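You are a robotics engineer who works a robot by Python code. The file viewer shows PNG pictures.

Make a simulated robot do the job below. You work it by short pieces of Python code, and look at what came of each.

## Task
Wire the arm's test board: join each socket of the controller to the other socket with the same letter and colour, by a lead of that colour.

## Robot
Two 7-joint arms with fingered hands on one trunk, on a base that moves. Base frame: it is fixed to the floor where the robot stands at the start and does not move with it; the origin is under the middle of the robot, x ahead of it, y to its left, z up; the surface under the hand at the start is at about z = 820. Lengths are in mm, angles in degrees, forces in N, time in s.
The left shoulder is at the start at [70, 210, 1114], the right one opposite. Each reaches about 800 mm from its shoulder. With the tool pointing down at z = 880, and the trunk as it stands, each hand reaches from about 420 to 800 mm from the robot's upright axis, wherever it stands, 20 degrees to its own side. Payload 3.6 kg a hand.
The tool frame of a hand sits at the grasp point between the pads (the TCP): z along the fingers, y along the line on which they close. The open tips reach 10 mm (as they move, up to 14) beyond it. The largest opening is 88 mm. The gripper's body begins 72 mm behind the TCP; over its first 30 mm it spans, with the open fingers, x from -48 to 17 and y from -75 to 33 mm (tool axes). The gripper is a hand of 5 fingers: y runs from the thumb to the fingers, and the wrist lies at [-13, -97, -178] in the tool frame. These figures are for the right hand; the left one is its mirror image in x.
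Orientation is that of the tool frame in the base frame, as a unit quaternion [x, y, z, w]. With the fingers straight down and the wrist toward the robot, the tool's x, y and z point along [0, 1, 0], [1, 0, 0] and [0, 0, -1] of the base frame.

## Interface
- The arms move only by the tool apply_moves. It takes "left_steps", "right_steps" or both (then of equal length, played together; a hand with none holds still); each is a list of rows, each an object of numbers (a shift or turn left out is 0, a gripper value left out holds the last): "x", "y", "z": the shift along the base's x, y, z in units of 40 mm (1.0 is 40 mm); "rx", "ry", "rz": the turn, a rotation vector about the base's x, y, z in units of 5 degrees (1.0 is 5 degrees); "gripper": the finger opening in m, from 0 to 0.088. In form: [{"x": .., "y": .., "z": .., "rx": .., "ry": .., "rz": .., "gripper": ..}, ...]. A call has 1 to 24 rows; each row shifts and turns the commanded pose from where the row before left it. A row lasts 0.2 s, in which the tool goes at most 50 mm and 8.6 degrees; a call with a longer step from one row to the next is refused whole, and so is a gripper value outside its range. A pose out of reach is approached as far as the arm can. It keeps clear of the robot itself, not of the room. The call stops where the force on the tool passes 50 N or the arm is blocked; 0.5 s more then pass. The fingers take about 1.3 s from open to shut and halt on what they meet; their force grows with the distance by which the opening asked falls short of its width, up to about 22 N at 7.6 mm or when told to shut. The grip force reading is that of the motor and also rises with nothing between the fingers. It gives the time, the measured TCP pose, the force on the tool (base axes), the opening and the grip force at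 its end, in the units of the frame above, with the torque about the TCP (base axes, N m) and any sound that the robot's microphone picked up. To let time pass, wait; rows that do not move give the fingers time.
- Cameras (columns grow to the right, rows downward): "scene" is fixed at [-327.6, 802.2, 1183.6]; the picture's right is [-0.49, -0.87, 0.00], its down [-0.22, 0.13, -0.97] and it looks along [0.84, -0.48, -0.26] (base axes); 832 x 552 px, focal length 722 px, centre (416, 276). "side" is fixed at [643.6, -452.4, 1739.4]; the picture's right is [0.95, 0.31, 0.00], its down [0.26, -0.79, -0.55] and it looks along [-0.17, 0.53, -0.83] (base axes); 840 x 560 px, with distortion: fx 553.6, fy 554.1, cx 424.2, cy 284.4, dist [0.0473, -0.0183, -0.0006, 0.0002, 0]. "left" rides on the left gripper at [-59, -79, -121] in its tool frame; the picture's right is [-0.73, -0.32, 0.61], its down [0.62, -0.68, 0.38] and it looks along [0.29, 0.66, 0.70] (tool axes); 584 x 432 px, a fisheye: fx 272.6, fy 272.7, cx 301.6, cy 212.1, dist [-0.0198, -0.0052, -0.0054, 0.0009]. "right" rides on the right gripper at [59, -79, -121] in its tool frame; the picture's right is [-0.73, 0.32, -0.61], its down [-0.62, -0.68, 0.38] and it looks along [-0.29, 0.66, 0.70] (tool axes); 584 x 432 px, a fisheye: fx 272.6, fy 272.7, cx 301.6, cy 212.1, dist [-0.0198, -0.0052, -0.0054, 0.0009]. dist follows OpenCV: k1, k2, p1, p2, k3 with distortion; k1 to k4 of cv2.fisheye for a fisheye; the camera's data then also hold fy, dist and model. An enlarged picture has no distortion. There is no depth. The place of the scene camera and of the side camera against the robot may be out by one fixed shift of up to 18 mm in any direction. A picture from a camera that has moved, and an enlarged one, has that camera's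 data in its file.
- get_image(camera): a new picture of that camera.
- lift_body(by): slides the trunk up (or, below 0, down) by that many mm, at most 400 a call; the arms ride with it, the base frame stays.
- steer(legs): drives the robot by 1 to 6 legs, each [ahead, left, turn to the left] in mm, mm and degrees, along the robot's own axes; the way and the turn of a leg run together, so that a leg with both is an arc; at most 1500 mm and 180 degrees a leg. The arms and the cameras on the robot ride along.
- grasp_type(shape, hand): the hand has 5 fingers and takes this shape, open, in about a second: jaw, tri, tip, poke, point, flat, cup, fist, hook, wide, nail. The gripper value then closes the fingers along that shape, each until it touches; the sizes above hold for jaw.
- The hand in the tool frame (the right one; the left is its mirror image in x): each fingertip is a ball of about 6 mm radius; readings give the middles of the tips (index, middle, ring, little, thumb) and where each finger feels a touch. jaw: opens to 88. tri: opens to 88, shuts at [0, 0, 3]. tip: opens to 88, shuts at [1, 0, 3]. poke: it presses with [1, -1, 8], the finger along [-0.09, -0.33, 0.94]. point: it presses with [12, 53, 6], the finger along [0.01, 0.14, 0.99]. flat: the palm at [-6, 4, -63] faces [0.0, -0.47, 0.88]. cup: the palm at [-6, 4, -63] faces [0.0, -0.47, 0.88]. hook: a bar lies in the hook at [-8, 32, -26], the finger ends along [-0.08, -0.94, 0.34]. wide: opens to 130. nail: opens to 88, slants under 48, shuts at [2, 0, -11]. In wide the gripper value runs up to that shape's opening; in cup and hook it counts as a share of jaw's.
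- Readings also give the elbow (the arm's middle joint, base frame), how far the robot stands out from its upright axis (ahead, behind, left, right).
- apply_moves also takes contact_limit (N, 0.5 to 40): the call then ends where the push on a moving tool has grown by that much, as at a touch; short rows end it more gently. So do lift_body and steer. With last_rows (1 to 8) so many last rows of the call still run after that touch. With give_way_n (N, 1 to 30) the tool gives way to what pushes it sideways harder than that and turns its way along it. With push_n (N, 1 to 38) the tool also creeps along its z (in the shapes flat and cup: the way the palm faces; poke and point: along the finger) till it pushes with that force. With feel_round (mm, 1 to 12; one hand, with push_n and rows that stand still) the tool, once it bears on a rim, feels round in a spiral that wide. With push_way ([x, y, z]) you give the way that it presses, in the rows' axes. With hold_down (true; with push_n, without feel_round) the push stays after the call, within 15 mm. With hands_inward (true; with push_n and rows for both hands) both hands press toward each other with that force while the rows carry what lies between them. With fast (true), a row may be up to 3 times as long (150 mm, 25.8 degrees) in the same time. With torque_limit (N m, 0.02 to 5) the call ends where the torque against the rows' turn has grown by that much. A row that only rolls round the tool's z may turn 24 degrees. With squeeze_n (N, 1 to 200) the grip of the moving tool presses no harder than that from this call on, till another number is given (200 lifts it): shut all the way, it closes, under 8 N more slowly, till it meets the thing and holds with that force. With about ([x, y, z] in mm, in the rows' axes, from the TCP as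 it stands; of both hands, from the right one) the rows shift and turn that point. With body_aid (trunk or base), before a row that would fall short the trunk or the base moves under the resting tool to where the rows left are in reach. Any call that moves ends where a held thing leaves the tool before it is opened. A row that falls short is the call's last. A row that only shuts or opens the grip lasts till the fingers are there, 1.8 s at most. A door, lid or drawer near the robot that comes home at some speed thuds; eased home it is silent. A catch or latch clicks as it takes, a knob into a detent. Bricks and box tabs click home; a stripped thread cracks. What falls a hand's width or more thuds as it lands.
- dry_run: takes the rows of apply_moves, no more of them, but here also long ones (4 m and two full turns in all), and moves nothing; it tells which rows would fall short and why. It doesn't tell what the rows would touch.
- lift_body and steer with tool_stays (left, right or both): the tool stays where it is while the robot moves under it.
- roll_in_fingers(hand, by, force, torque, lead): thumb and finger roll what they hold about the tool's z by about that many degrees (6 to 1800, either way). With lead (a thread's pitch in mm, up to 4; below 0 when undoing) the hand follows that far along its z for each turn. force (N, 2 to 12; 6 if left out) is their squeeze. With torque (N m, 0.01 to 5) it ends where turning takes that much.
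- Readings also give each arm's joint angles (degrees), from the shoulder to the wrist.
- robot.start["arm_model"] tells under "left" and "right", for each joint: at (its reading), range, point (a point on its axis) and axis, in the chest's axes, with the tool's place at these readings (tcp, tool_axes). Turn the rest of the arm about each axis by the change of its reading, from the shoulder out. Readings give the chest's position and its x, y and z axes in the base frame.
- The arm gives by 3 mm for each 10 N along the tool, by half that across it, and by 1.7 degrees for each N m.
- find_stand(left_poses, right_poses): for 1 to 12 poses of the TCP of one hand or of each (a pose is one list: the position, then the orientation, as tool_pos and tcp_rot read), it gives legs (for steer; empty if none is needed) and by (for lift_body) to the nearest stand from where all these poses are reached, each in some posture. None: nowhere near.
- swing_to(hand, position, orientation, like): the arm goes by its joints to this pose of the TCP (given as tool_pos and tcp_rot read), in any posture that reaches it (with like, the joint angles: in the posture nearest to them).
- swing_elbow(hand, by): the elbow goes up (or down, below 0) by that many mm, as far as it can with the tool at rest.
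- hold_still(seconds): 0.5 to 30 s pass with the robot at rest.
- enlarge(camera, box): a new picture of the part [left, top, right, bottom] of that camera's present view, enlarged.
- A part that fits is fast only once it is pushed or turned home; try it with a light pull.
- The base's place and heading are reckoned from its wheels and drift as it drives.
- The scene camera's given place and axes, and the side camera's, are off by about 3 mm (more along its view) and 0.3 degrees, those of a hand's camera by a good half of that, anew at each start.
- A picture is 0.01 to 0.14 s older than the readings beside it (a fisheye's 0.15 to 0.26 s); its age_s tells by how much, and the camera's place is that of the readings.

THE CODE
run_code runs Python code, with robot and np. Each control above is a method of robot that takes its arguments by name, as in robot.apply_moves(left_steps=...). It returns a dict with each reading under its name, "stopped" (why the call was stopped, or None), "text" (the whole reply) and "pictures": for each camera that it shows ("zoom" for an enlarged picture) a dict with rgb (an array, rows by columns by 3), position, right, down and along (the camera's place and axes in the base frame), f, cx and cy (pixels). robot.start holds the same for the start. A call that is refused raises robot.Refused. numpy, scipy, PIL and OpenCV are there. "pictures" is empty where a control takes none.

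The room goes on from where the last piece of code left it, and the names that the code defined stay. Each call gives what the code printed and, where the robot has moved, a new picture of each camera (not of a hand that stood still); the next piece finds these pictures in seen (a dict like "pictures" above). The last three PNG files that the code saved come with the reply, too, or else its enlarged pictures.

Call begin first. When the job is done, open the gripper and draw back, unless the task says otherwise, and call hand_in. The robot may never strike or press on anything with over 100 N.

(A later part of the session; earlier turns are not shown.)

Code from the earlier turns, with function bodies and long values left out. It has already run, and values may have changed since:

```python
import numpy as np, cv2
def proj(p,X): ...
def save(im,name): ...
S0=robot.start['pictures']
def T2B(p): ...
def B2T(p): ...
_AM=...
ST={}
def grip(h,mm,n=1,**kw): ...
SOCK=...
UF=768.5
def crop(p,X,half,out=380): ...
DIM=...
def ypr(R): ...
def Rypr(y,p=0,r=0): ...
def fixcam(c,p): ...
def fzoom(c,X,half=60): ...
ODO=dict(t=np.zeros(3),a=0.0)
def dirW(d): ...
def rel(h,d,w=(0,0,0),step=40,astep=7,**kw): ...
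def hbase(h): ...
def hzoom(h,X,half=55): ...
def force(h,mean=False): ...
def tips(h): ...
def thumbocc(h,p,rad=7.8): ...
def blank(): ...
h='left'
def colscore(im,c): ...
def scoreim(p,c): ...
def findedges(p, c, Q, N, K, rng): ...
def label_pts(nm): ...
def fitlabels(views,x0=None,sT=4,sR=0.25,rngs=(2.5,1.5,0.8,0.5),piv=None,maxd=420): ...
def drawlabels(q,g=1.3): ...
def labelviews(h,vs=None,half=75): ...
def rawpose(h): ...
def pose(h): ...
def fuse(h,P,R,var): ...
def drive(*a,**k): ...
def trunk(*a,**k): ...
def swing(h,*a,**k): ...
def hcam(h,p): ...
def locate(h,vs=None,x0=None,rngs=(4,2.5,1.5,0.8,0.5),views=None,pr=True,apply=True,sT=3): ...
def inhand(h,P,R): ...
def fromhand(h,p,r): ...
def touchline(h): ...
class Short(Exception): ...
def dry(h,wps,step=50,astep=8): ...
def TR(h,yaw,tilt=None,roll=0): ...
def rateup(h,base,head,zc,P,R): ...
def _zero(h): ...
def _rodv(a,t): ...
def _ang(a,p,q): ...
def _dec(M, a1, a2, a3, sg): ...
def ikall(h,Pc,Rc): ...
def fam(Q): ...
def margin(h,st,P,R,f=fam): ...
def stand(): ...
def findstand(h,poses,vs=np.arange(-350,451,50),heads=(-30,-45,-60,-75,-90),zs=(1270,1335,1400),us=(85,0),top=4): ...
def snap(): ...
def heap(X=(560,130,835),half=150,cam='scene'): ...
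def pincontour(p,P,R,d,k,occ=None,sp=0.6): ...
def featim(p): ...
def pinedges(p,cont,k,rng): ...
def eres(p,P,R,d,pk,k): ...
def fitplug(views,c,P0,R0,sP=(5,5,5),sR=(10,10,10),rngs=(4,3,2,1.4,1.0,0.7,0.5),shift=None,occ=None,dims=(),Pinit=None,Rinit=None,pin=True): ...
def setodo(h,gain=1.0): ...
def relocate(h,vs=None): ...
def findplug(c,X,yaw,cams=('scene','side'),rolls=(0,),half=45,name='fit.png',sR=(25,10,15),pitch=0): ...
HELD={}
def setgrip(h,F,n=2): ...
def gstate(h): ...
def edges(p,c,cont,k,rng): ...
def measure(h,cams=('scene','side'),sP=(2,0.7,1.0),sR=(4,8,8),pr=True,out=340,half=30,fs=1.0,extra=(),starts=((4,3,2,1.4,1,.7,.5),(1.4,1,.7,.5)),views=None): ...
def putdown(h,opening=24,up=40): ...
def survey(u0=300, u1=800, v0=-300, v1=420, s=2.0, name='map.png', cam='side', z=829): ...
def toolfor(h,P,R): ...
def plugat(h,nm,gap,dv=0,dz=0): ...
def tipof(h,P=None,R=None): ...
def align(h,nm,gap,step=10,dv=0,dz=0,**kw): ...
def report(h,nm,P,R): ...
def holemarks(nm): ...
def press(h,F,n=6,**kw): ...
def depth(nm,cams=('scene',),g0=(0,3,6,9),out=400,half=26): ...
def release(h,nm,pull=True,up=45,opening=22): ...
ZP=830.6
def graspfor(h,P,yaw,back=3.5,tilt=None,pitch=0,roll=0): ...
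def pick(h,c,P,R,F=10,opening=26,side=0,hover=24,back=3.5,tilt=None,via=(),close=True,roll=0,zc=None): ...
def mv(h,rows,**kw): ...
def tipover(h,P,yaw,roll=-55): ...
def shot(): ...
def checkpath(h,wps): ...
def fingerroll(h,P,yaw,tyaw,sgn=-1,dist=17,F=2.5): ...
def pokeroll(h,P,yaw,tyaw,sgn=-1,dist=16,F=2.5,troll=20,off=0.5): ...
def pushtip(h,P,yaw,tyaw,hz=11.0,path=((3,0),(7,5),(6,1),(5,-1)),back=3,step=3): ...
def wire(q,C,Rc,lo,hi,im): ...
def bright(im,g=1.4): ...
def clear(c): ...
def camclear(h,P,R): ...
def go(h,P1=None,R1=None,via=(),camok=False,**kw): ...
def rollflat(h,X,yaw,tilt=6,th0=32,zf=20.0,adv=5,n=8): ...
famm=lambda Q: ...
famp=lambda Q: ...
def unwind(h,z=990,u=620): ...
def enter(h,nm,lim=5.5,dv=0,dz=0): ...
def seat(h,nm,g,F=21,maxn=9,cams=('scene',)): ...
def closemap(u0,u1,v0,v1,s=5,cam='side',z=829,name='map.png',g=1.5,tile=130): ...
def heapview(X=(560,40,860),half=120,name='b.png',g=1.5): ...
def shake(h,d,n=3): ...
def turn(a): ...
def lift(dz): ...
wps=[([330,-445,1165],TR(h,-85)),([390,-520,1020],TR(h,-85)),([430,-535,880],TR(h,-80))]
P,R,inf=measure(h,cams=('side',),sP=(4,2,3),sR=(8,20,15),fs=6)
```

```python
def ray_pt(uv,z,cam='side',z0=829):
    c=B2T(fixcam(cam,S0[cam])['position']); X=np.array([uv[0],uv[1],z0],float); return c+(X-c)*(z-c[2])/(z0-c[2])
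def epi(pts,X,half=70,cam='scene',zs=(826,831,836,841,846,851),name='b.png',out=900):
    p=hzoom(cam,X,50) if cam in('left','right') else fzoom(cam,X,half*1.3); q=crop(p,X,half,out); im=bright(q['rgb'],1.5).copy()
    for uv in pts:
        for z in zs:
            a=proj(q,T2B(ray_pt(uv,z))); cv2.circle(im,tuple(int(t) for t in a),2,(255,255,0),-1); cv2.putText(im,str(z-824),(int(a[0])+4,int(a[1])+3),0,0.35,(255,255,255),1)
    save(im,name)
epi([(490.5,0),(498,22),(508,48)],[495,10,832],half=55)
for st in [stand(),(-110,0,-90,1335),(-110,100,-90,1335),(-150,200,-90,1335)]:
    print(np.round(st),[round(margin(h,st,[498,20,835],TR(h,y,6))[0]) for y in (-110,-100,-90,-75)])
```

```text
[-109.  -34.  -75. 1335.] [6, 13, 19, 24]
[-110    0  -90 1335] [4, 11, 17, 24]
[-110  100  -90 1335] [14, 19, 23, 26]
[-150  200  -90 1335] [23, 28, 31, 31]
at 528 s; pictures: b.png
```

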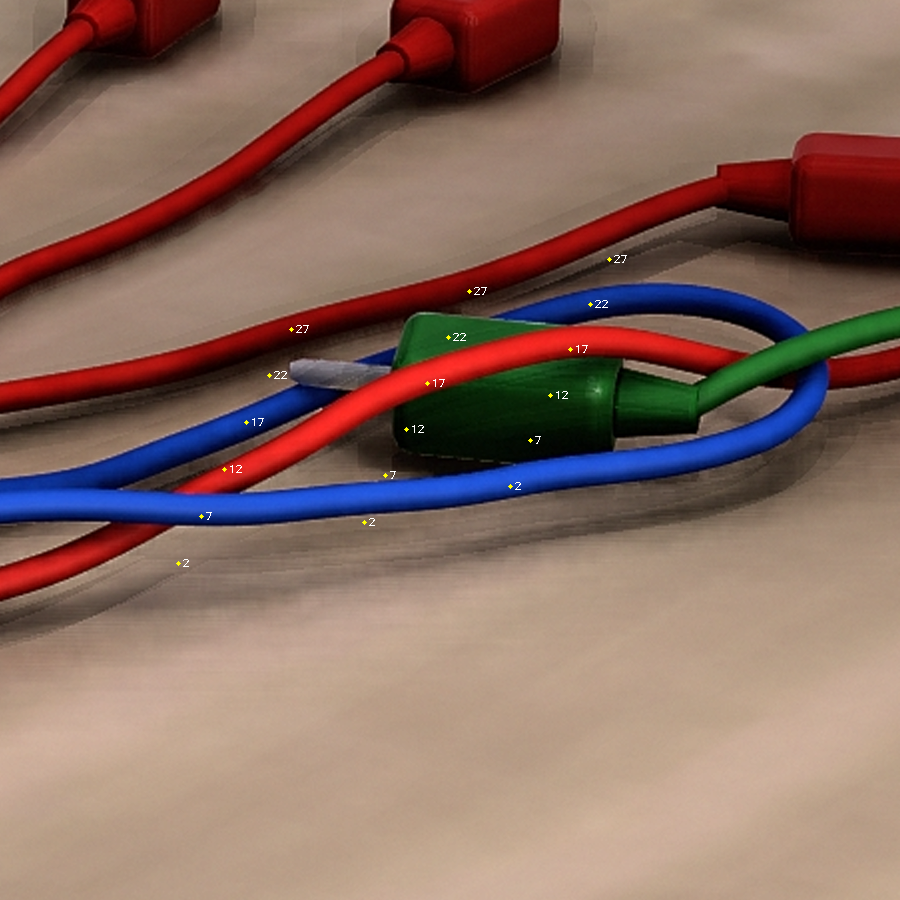

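```python
X=ray_pt((500,28),840.5); print(X)
grip(h,14)
go(h,X+[0,0,22],TR(h,-100,6),via=[([540,40,910],TR(h,-60,6))])
def look(X,half=40,cams=('left','scene'),out=450,name='b.png',marks=()):
    ims=[]
    for cam in cams:
        p=hzoom(cam,X,55) if cam in('left','right') else fzoom(cam,X,max(45,half*1.3)); q=crop(p,X,half,out); im=bright(q['rgb'],1.5).copy()
        for M in marks:
            a=proj(q,T2B(np.array(M,float))); cv2.drawMarker(im,tuple(int(t) for t in a),(255,255,0),cv2.MARKER_CROSS,12,1)
        ims.append(im)
    im=np.hstack(ims)
    if name: save(im,name)
    return im
look(X,marks=[X]);
```

```text
[498.82  19.11 840.5 ]
go left [497.6  17.9 862.6] err [ 1.2  1.2 -0.1] [-0.2  0.1 -0.3] q [ 33  11 125 100   4 -78 -68] F [ 0.5  0.1 -1.2]
at 532 s; pictures: scene, left, side, b.png
```

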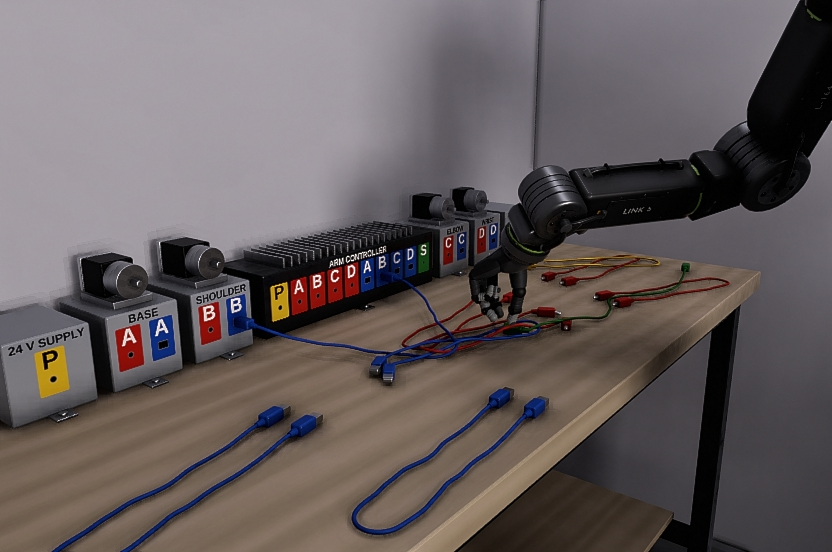

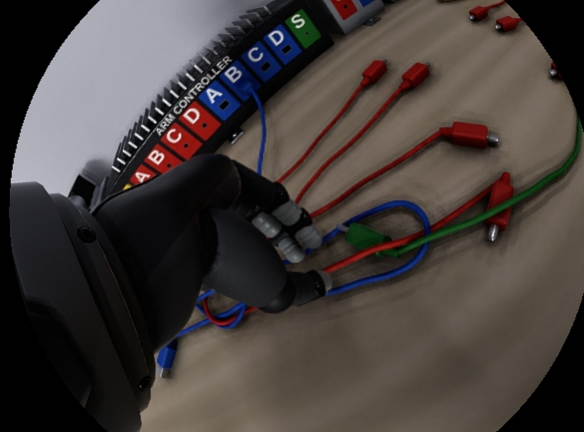

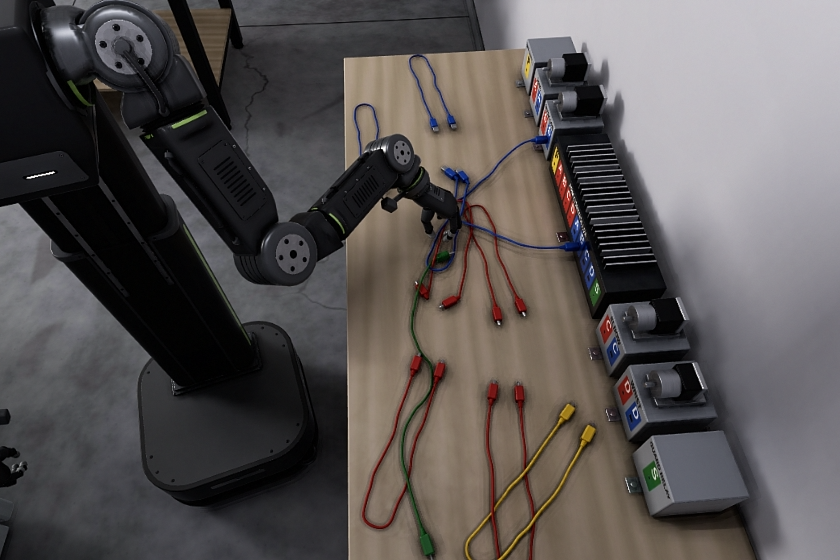

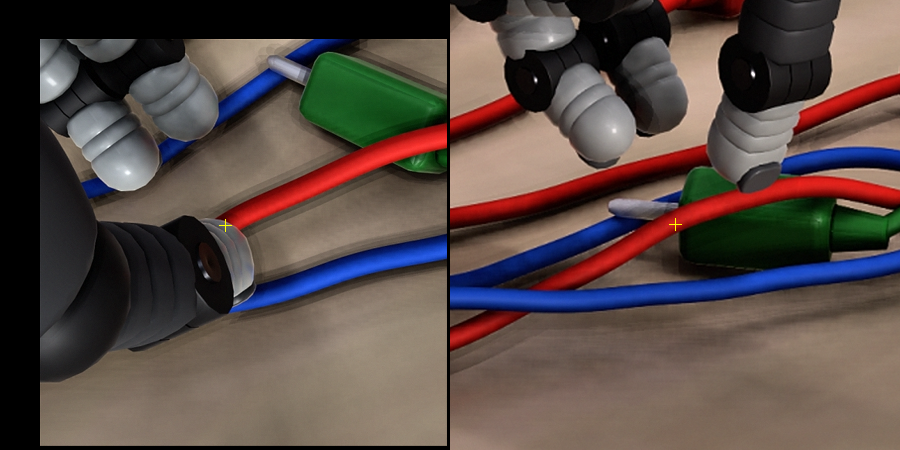

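```python
go(h,X+[0,0,1.5],TR(h,-100,6),step=4,contact_limit=2,check=False)
a=look(X,name=None)
grip(h,2.5,n=2,squeeze_n=4); gstate(h)
b=look(X,name=None); save(np.vstack([a,b]),'b.png')
```

```text
go left [498.9  19.7 842.5] err [-0.  -0.6 -0.5] [ 0.2 -0.1 -0. ] q [ 31  12 126  95   6 -75 -69] F [ 0.2 -0.1 -0.3]
t 535.2 w 2.9 F 2.4 [[-7.1, 8.0, 3.0], [6.4, 6.6, 2.8], [-0.3, -6.7, 1.7]] []
at 535 s; pictures: scene, left, side, b.png
```

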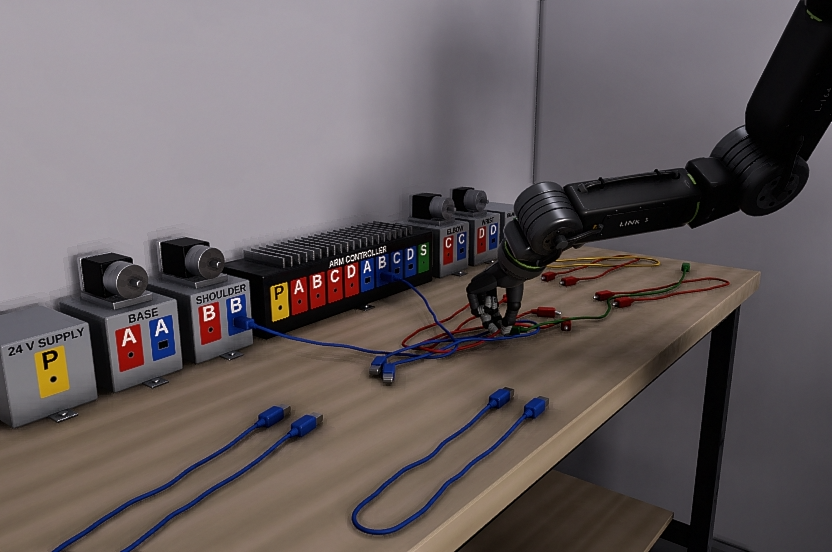

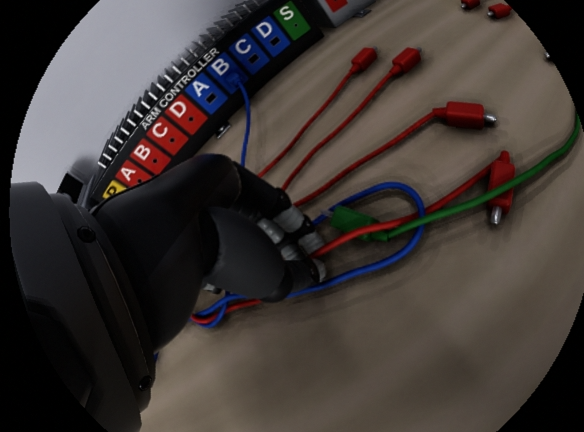

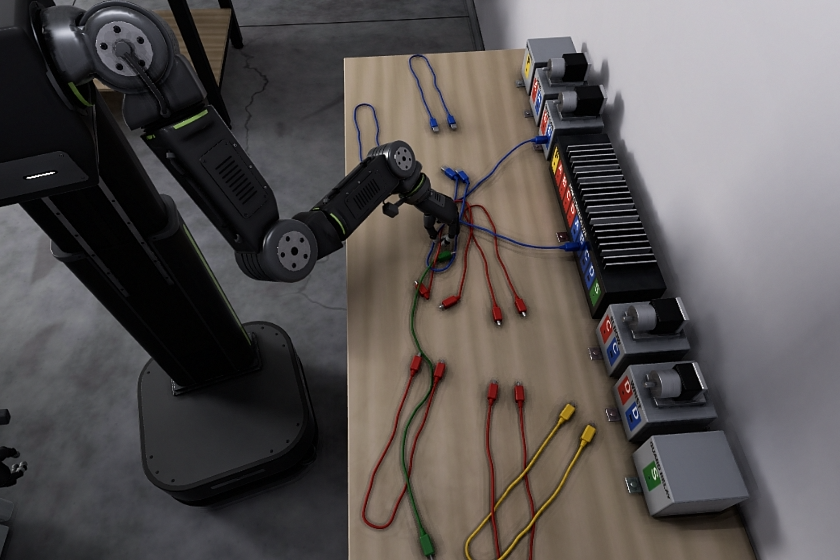

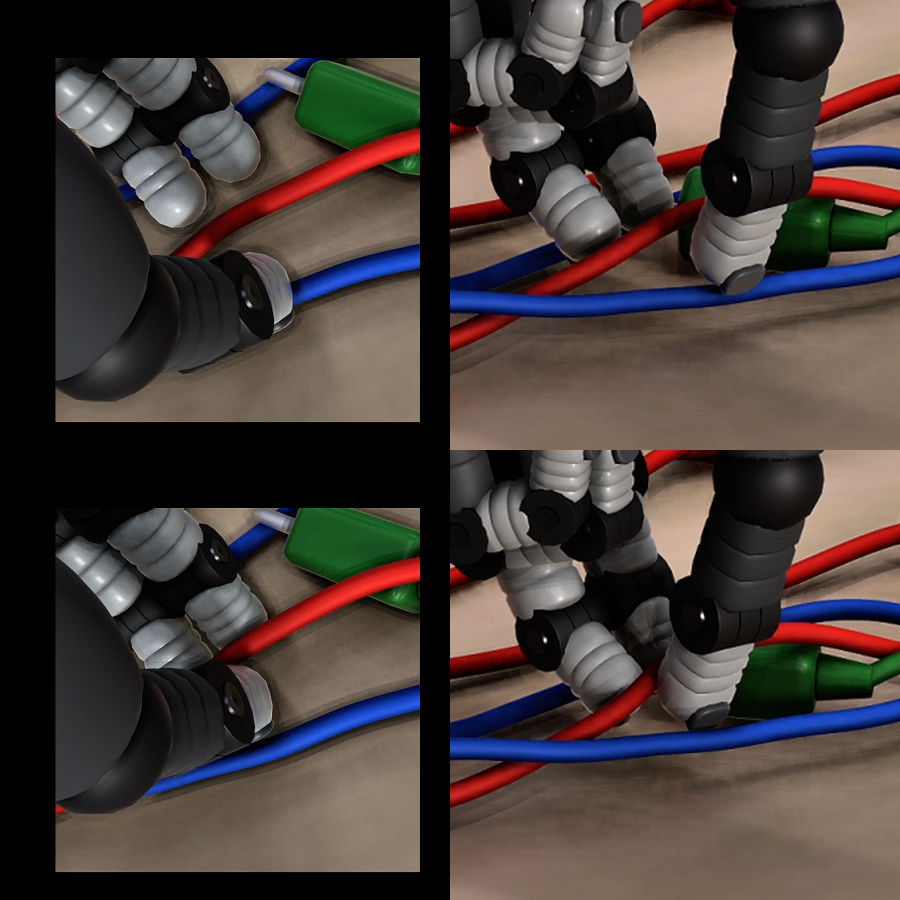

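```python
go(h,X+[2,0,16],TR(h,-100,6),step=4,check=False,q=True)
go(h,X+[30,-5,18],TR(h,-85,6),step=6,check=False,q=True)
a=look([505,-10,838],half=55,name=None)
go(h,X+[55,-10,12],TR(h,-80,6),step=6,check=False,q=True)
b=look([505,-10,838],half=55,name=None); save(np.vstack([a,b]),'b.png')
```

```text
at 540 s; pictures: scene, left, side, b.png
```

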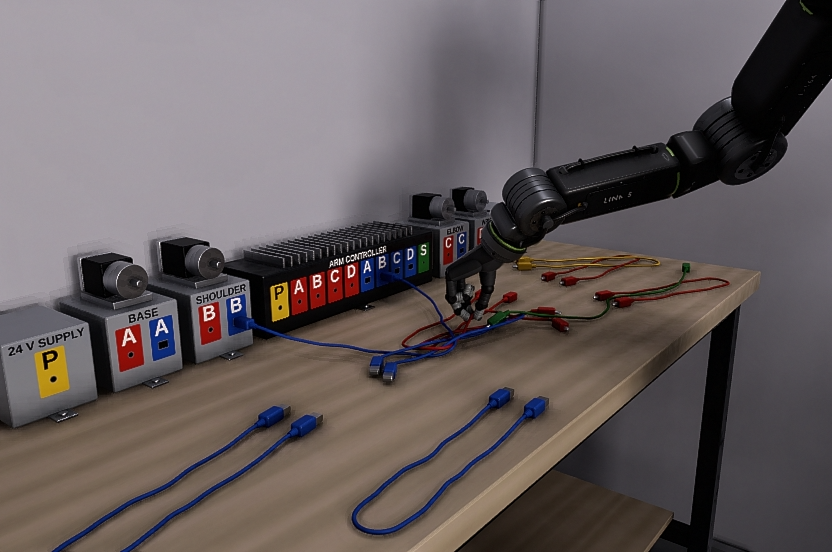

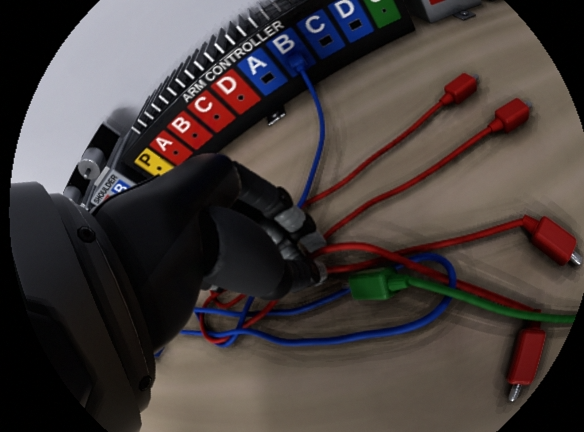

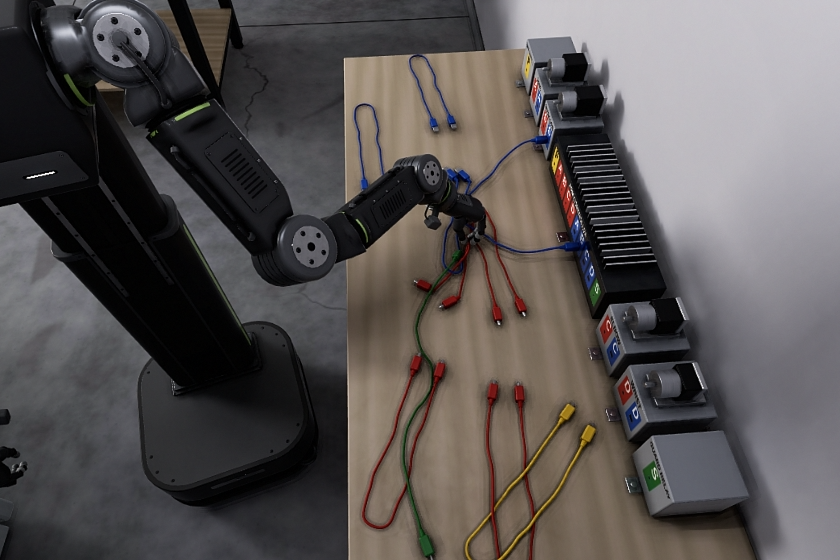

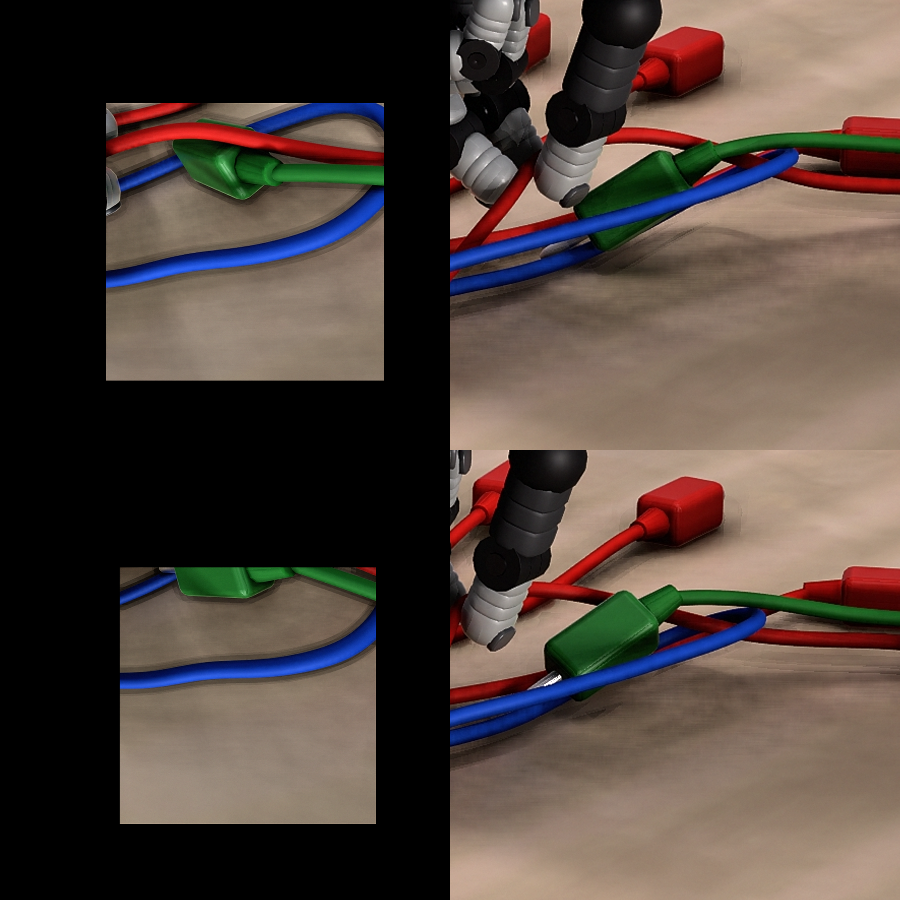

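```python
go(h,X+[60,-12,2],TR(h,-80,6),step=5,check=False,q=True,contact_limit=2)
grip(h,14,n=2); rel(h,[0,0,50],step=10)
go(h,[600,260,960],TR(h,0))
closemap(400,680,-190,260,s=3.4,tile=140);
heapview((510,-30,840),half=90)
```

```text
go left [600.7 261.2 959. ] err [-0.7 -1.2  1. ] [-0.   0.2 -0. ] q [ 52  59 137  70 -89 -34  38] F [-0.3 -0.8  0. ]
at 547 s; pictures: scene, left, side, map.png, b.png
```

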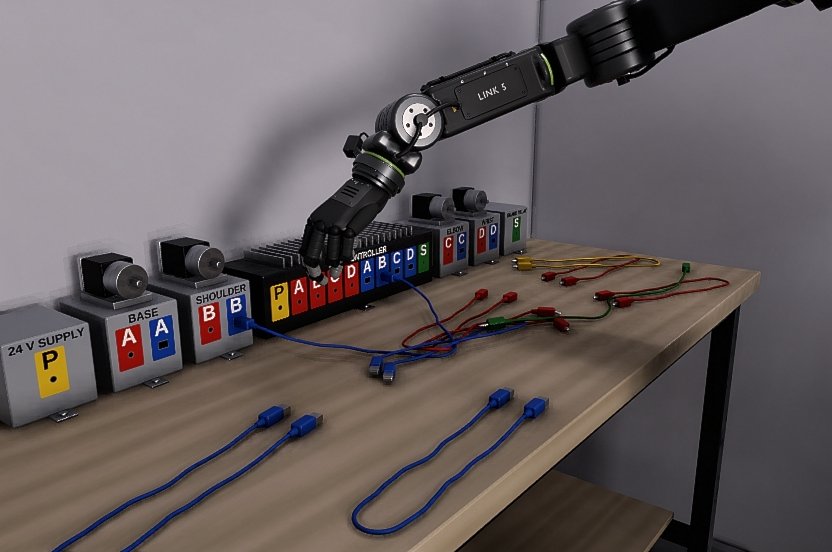

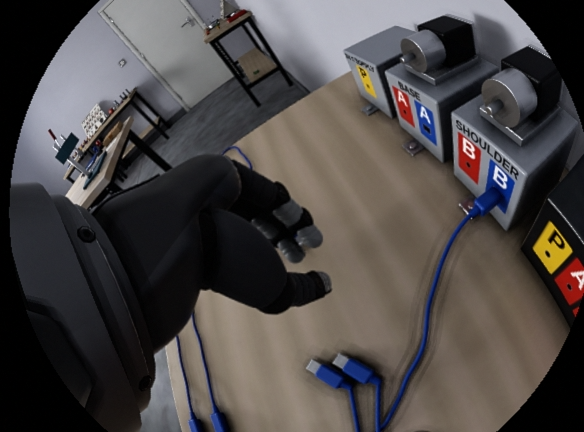

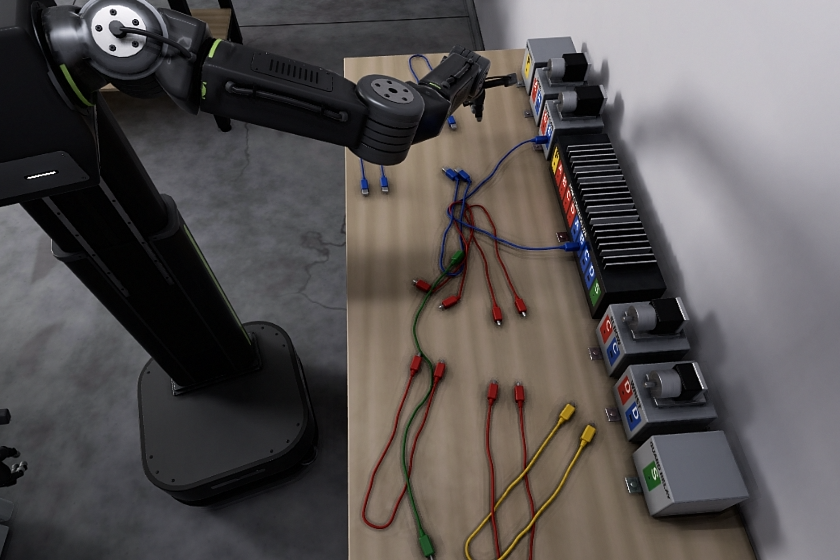

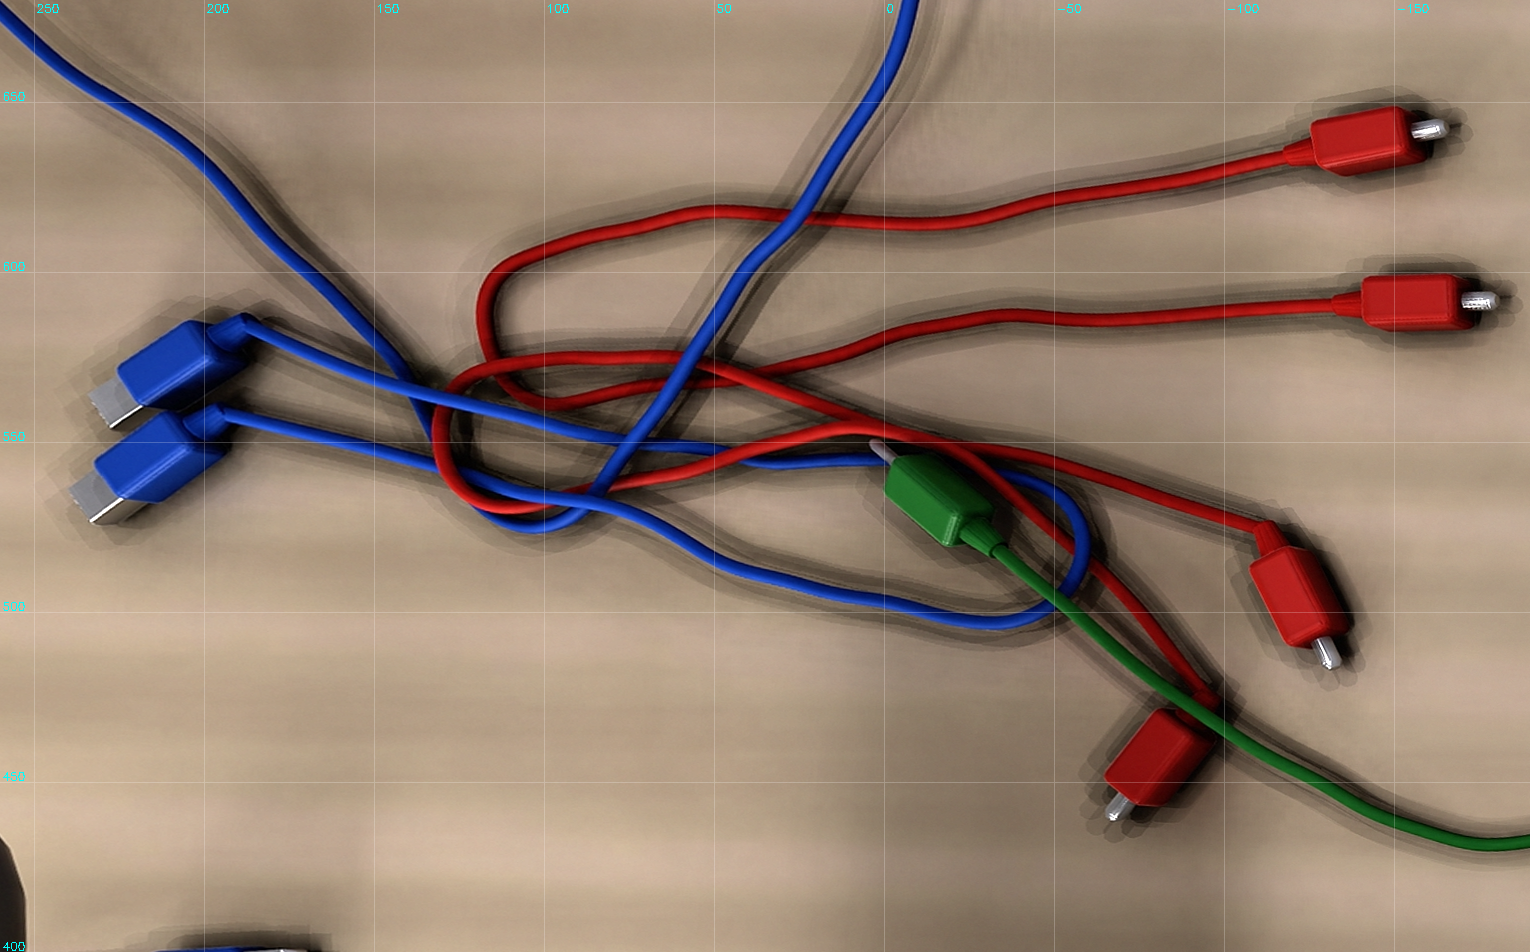

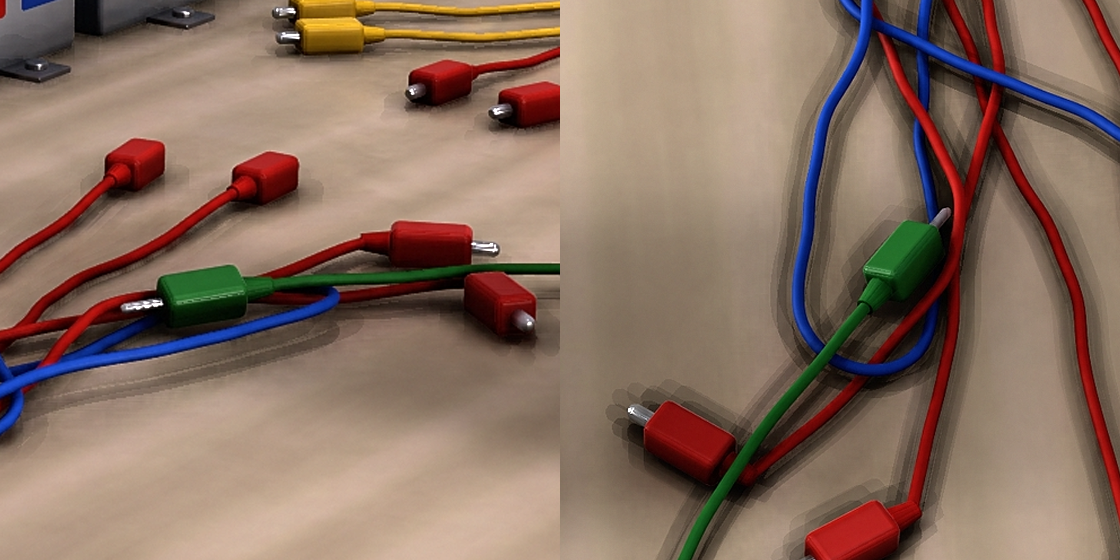

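```python
print(_AM['left']['rg'].T)
anyf=lambda Q: np.ones(len(Q),bool)
def findstand2(h,poses,vs,us=(85,0,-100),heads=(-15,-30,-45,-60,-75,-90),zs=(1270,1335,1400),top=3,f=fam):
    res=[]
    for u in us:
      for v in vs:
        for hd in heads:
          for z in zs:
            m=99
            for P,R in poses:
                m=min(m,margin(h,(u,v,hd,z),P,R,f)[0])
                if m<0: break
            res.append((round(float(m),1),u,int(v),hd,z))
    res.sort(reverse=True); return res[:top]
for yaw in (60,75,90,105,120):
    ps=[graspfor(h,[572,205,ZP],yaw)]
    r=findstand2(h,ps,np.arange(-350,251,100),top=2); print(yaw,r,margin(h,r[0][1:],*ps[0])[1].round(0))
blank()
```

```text
[[ -66.  -23. -147.    2. -164.  -81. -172.]
 [ 170.  147.  147.  144.  164.   81.  172.]]
60 [(27.1, 85, -250, -30, 1270), (27.0, 85, 150, -90, 1270)] [ 66.  18. 120.  75.  65.  53. -75.]
75 [(29.7, 85, 150, -90, 1270), (26.8, 85, 50, -75, 1270)] [136.  79. 117.  95.  -3.  37.  -8.]
90 [(27.1, 85, 50, -75, 1270), (22.6, 85, 250, -90, 1270)] [143.  80. 117.  90. -11.  43.   1.]
105 [(23.7, 85, 250, -90, 1270), (17.7, 85, 150, -75, 1270)] [139.  79. 123.  89.  13.  49.  10.]
120 [(23.9, 85, 150, -75, 1270), (21.5, 85, 250, -90, 1270)] [146.  79. 123.  90.   6.  48.  18.]
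at 547 s; pictures: blank.png
```

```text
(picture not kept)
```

```python
P,R,inf=findplug('g',[534,-17,835],55,rolls=(0,90),sR=(25,20,25)); PG,RG_=P.copy(),R.copy()
poses=[graspfor(h,PG,ypr(R)[0]),graspfor(h,[410,-20,ZP],15)]
print(findstand2(h,poses,np.arange(-350,51,50),us=(85,20,-50,-110),top=5))
print([round(margin(h,stand(),*p)[0]) for p in poses])
```

```text
plug [532.5 -18.9 832.8] [ 51.   -4.8 -23. ] [(0, 127, 36, 151), (1, 97, 18, 123)] [ 0.1 -0.1 -0.  -0.1]
[(22.8, -50, -350, -45, 1270), (21.7, -50, -300, -60, 1270), (21.5, -50, -350, -45, 1335), (20.6, -50, -350, -60, 1270), (19.6, -50, -250, -60, 1270)]
[10, 20]
at 547 s; pictures: fit.png
```

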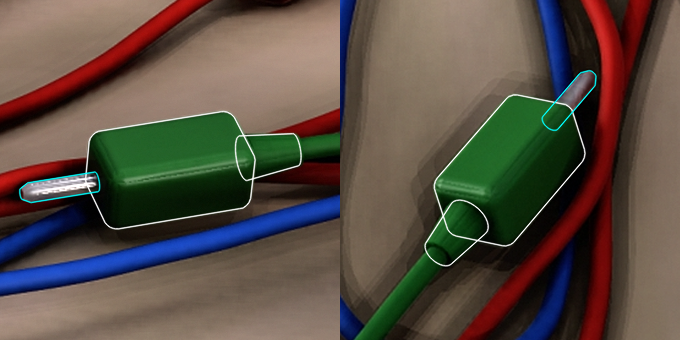

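```python
go(h,[560,60,940],TR(h,30))
ims=pick(h,'g',PG,RG_,opening=23,side=2,zc=833.3,close=False,back=4)
b=look(PG,half=35,cams=('left','scene','side'),out=380)
```

```text
go left [556.4  58.5 942.2] err [ 3.6  1.5 -2.2] [-0.1 -0.1  0.2] q [  63   30  117   78 -109  -60   99] F [-0.1  0.2  0. ]
go left [533.5 -21.4 861.3] err [-5.1  0.6  0.5] [ 0.  -0.3 -0.4] q [  56   30  123   55 -111  -76  136] F [0.6 0.1 0.7]
hover fit [-1.1 -0.1 -0.1] [ 50.3  -4.6 -22.6] [(0, 92, 40, 118)]
STOPPED: stopped in row 5 (left hand): touch
touch z 839.3 []
low fit [ 2.2 -1.2  0.6] [(0, 112, 47, 131)]
at 556 s; pictures: scene, left, side, fit.png, b.png
```

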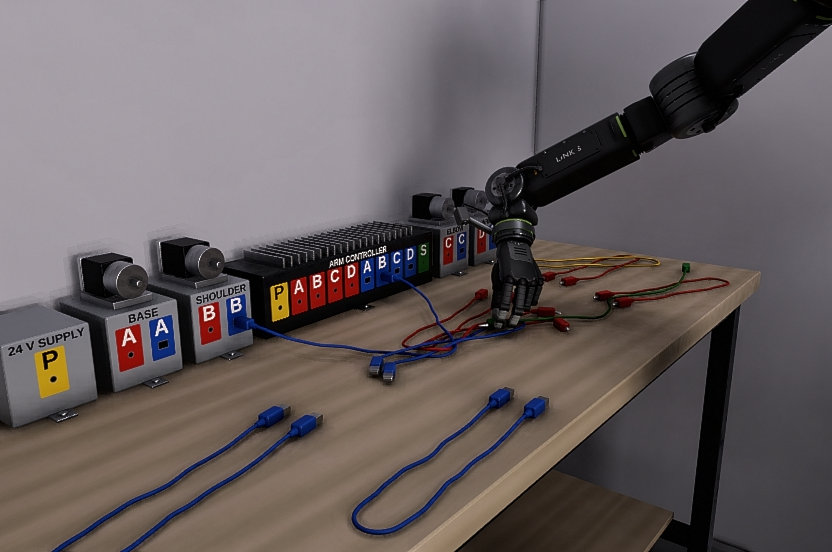

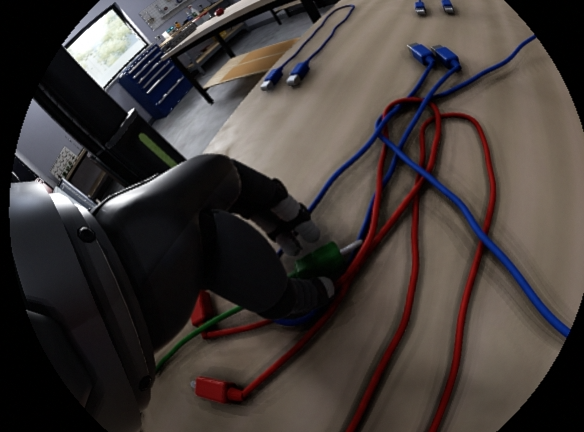

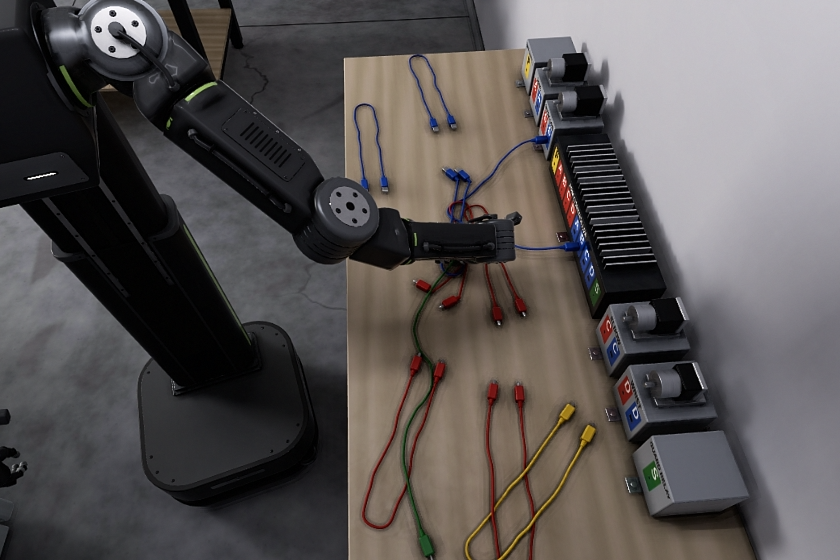

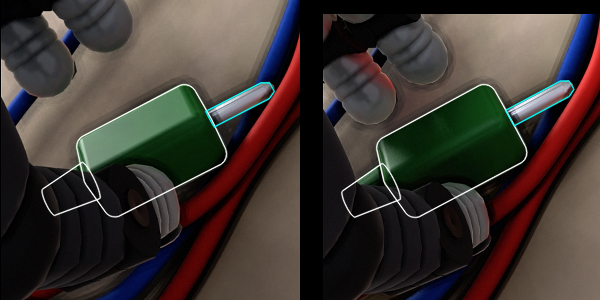

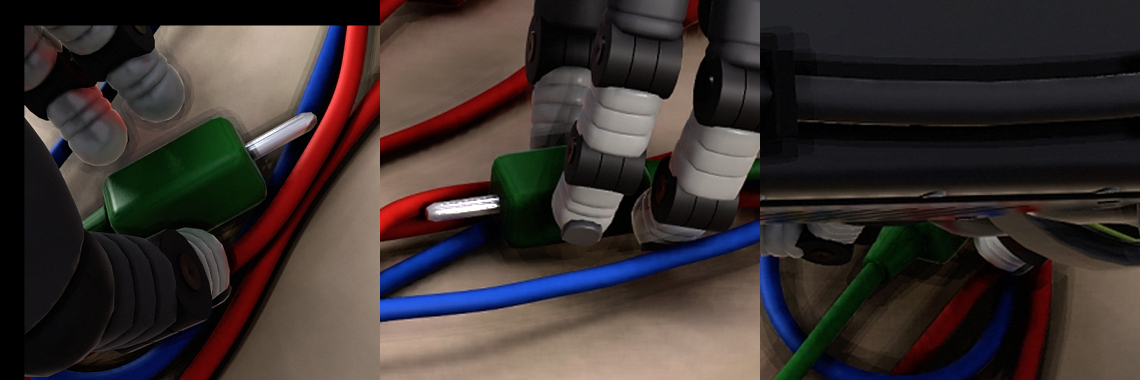

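```python
rel(h,[0,0,0.6]); setgrip(h,8); gstate(h)
rel(h,[-2,-3,25],step=5)
a=look(PG+[0,0,12],half=45,cams=('left','scene'),out=380)
rel(h,[-10,-10,30],step=10)
```

```text
t 557.7 w 10.5 F 7.9 [[-6.5, 10.7, 3.9], [6.9, 9.2, 2.8], [0.3, -13.6, 3.0]] ['[[-6.8, 6.3, 3.0], [6.9, 4.8, 1.9], -, -, [0.3, -10.5, 3.6]]']
at 561 s; pictures: scene, left, side, b.png
```

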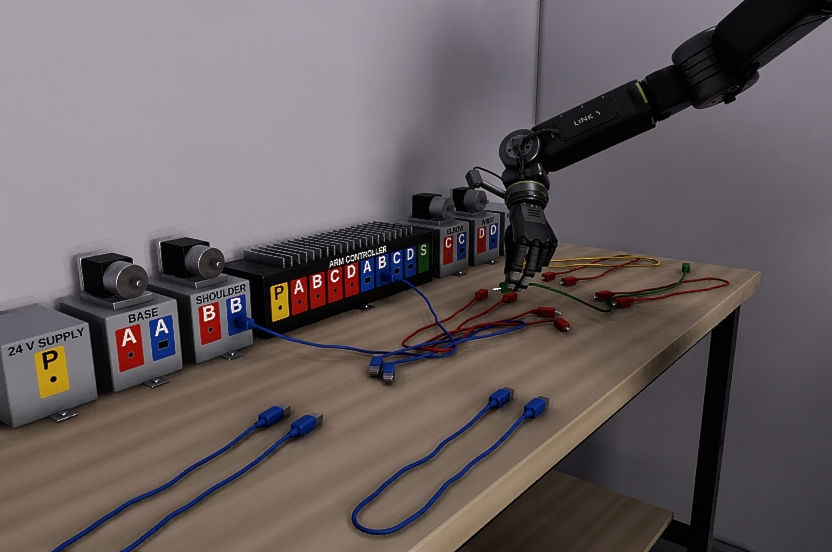

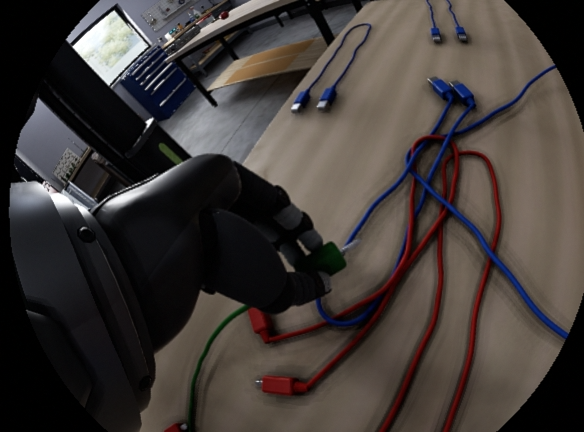

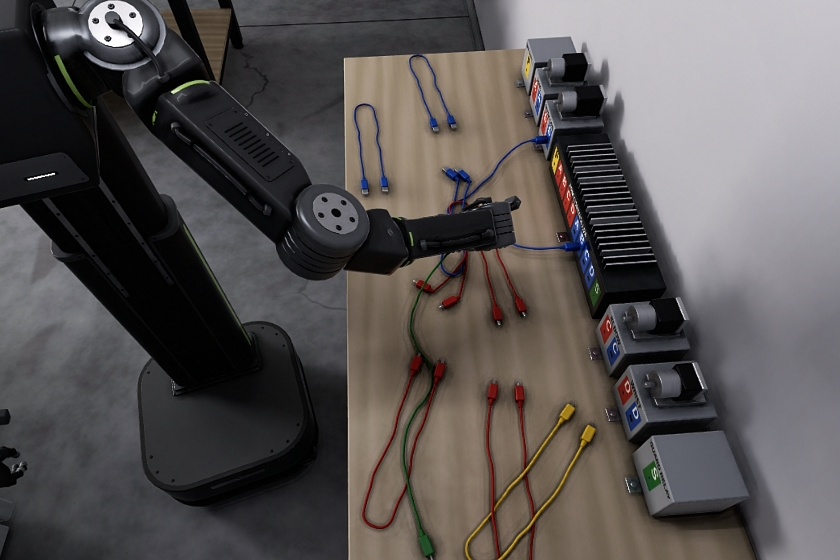

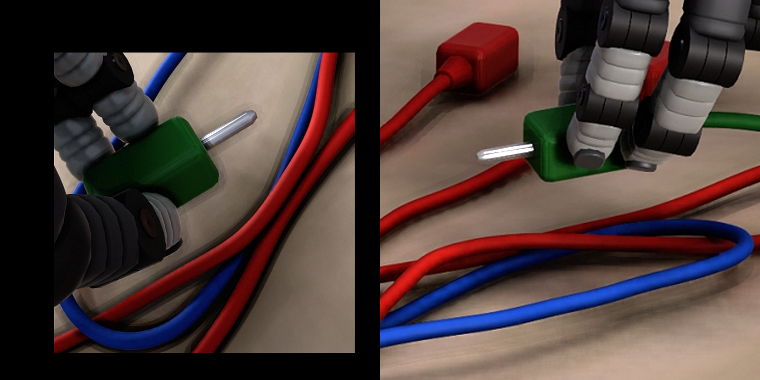

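```python
go(h,[400,0,860],TR(h,25),via=[([430,-5,890],TR(h,35))],step=15)
putdown(h,up=90)
open('/workdir/lib26.py','w').write('''
def basecheck(h,u,v,head,z=None):
    # least clearance of hand and camera from boxes and wall while the base drives (first straight, then turning)
    u0,v0,h0,z0=stand(); P,R=pose(h); P=P+[0,0,0 if z is None else z-z0]; w=1e9
    for t,s in [(t,0) for t in np.linspace(0,1,6)]+[(1,s) for s in np.linspace(0,1,8)]:
        M=Rypr(s*(head-h0)); Pt=np.array([u0+t*(u-u0),v0+t*(v-v0),0])+M@(P-[u0,v0,0]); Rt=M@R
        w=min(w,camclear(h,Pt,Rt),clear(Pt)-25)
    return w,Pt
def restand(h,u,v,head,z,stays=False):
    assert -200<=u<=95 and v>=-355
    z0=stand()[3]; kw=dict(tool_stays=h) if stays else {}
    if not stays:
        w,Pt=basecheck(h,u,v,head,max(z,z0)); w2,Pt=basecheck(h,u,v,head,z)
        if w<30 or min(camclear(h,Pt,Rypr(head-stand()[2])@pose(h)[1]),clear(Pt)-25)<30: raise Short('base move clearance %.0f %.0f'%(w,w2))
    if z>z0+12: trunk(z-ODO['t'][2],**kw)
    drive(u,v,head,**kw)
    if z<z0-12: trunk(z-ODO['t'][2],**kw)
    print('stand',np.round(stand()),'hand',pose(h)[0].round(0))
def inspose(h,nm): return [(np.array([685,SOCK[nm][0],869.]),TR(h,0)),(np.array([757,SOCK[nm][0],869.]),TR(h,0))]
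def approach(h,nm,via=(),reloc=False,cams=('scene','side')):
    v=SOCK[nm][0]
    go(h,[680,v,872],TR(h,0),via=via,step=30,q=True)
    (relocate if reloc else locate)(h)
    P,R,i1=measure(h,cams=cams,out=300,sP=(3,1,1.5),sR=(8,15,10)); HELD[h]['ih0']=HELD[h]['ih']
    align(h,nm,30); locate(h)
    P,R,i2=measure(h,cams=cams,out=300); report(h,nm,P,R); HELD[h]['ih0']=HELD[h]['ih']
    w=max(i1['im'].shape[1],i2['im'].shape[1]); save(np.vstack([i1['im'],i2['im']]),'appr.png')
    print('q',np.round(ST[h+'_joint angles']).astype(int))
def seat(h,nm,g,F=21,maxn=8,cams=('scene',),stepmm=2.5):
    ims=[]; setgrip(h,F); snapped=False
    for i in range(maxn):
        f=-force(h)[0]; front=tips(h)[0][0]+6-0.25*max(f,0)
        if front>UF-1.0 and g>1.2:
            print('regrip; index front at',front.round(1))
            rel(h,[-max(0,f)*0.3,0,0]); grip(h,20,n=2); g,im=depth(nm,cams=cams,g0=(g,max(g-2,0),g+2),out=300)
            rel(h,[(UF-g-DIM['b']['L']/2)-5.5-pose(h)[0][0],0,0],step=3); setgrip(h,F)
        r=rel(h,[stepmm,0,0],step=0.7,contact_limit=12); snapped='snap' in r['text'] or 'click' in r['text']
        f=force(h); g,im=depth(nm,cams=cams,g0=(max(g-2,0),g,0),out=300); ims.append(im); print('   F',f.round(1),'tcp u',pose(h)[0][0].round(1))
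        if snapped or f[0]<-21: break
    save(np.hstack(ims[-4:]),'seat.png'); gstate(h); return g,snapped
DONE={'cBb':'snap','dBb':'snap'}
def finish(h,nm,snapped,up=60,opening=20):
    f=-force(h)[0]; rel(h,[-max(0,f)*0.3,0,0],step=1.5)
    grip(h,opening,n=2); HELD.pop(h,None)
    rel(h,[-2,0,2],step=2); rel(h,[-6,0,24],step=6,contact_limit=5); rel(h,[-55,0,up-24],step=18)
    DONE[nm]='snap' if snapped else 'nosnap'
    g,im=depth(nm,cams=('scene','side'),g0=(0,1.5,3),out=260); save(im,'done.png'); return g
''')
exec(open('/workdir/lib26.py').read())
P,R,inf=findplug('r',[591,-155],-90,rolls=(0,90)); P1,R1=P.copy(),R.copy()
print(findstand2(h,[graspfor(h,P1,ypr(R1)[0])]+inspose(h,'dCr'),np.arange(-350,51,50),us=(85,20,-50,-110),heads=(-45,-60,-75,-90),top=5))
print([round(margin(h,stand(),*p)[0]) for p in [graspfor(h,P1,ypr(R1)[0])]+inspose(h,'dCr')])
```

```text
go left [399.5   0.5 861. ] err [ 0.5 -0.5 -1. ] [-0.  -0.  -0.1] q [ 67   6 134 103 -98 -40  95] F [-0.7 -0.  -1. ]
STOPPED: stopped in row 9 (left hand): touch
down at [399.6   1.8 836.8]
plug [ 590.8 -157.4  829.4] [-88.2  -0.1  -1.6] [(0, 49, 0, 83), (1, 119, 34, 133)] [ 0.1 -0.   0.1 -0.1]
[(28.6, 20, -350, -60, 1270), (22.1, 20, -100, -90, 1270), (20.5, 20, -200, -75, 1270), (18.9, 20, -250, -75, 1270), (18.6, 20, -50, -90, 1270)]
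[33, -50, -50]
at 571 s; pictures: scene, left, side, fit.png
```

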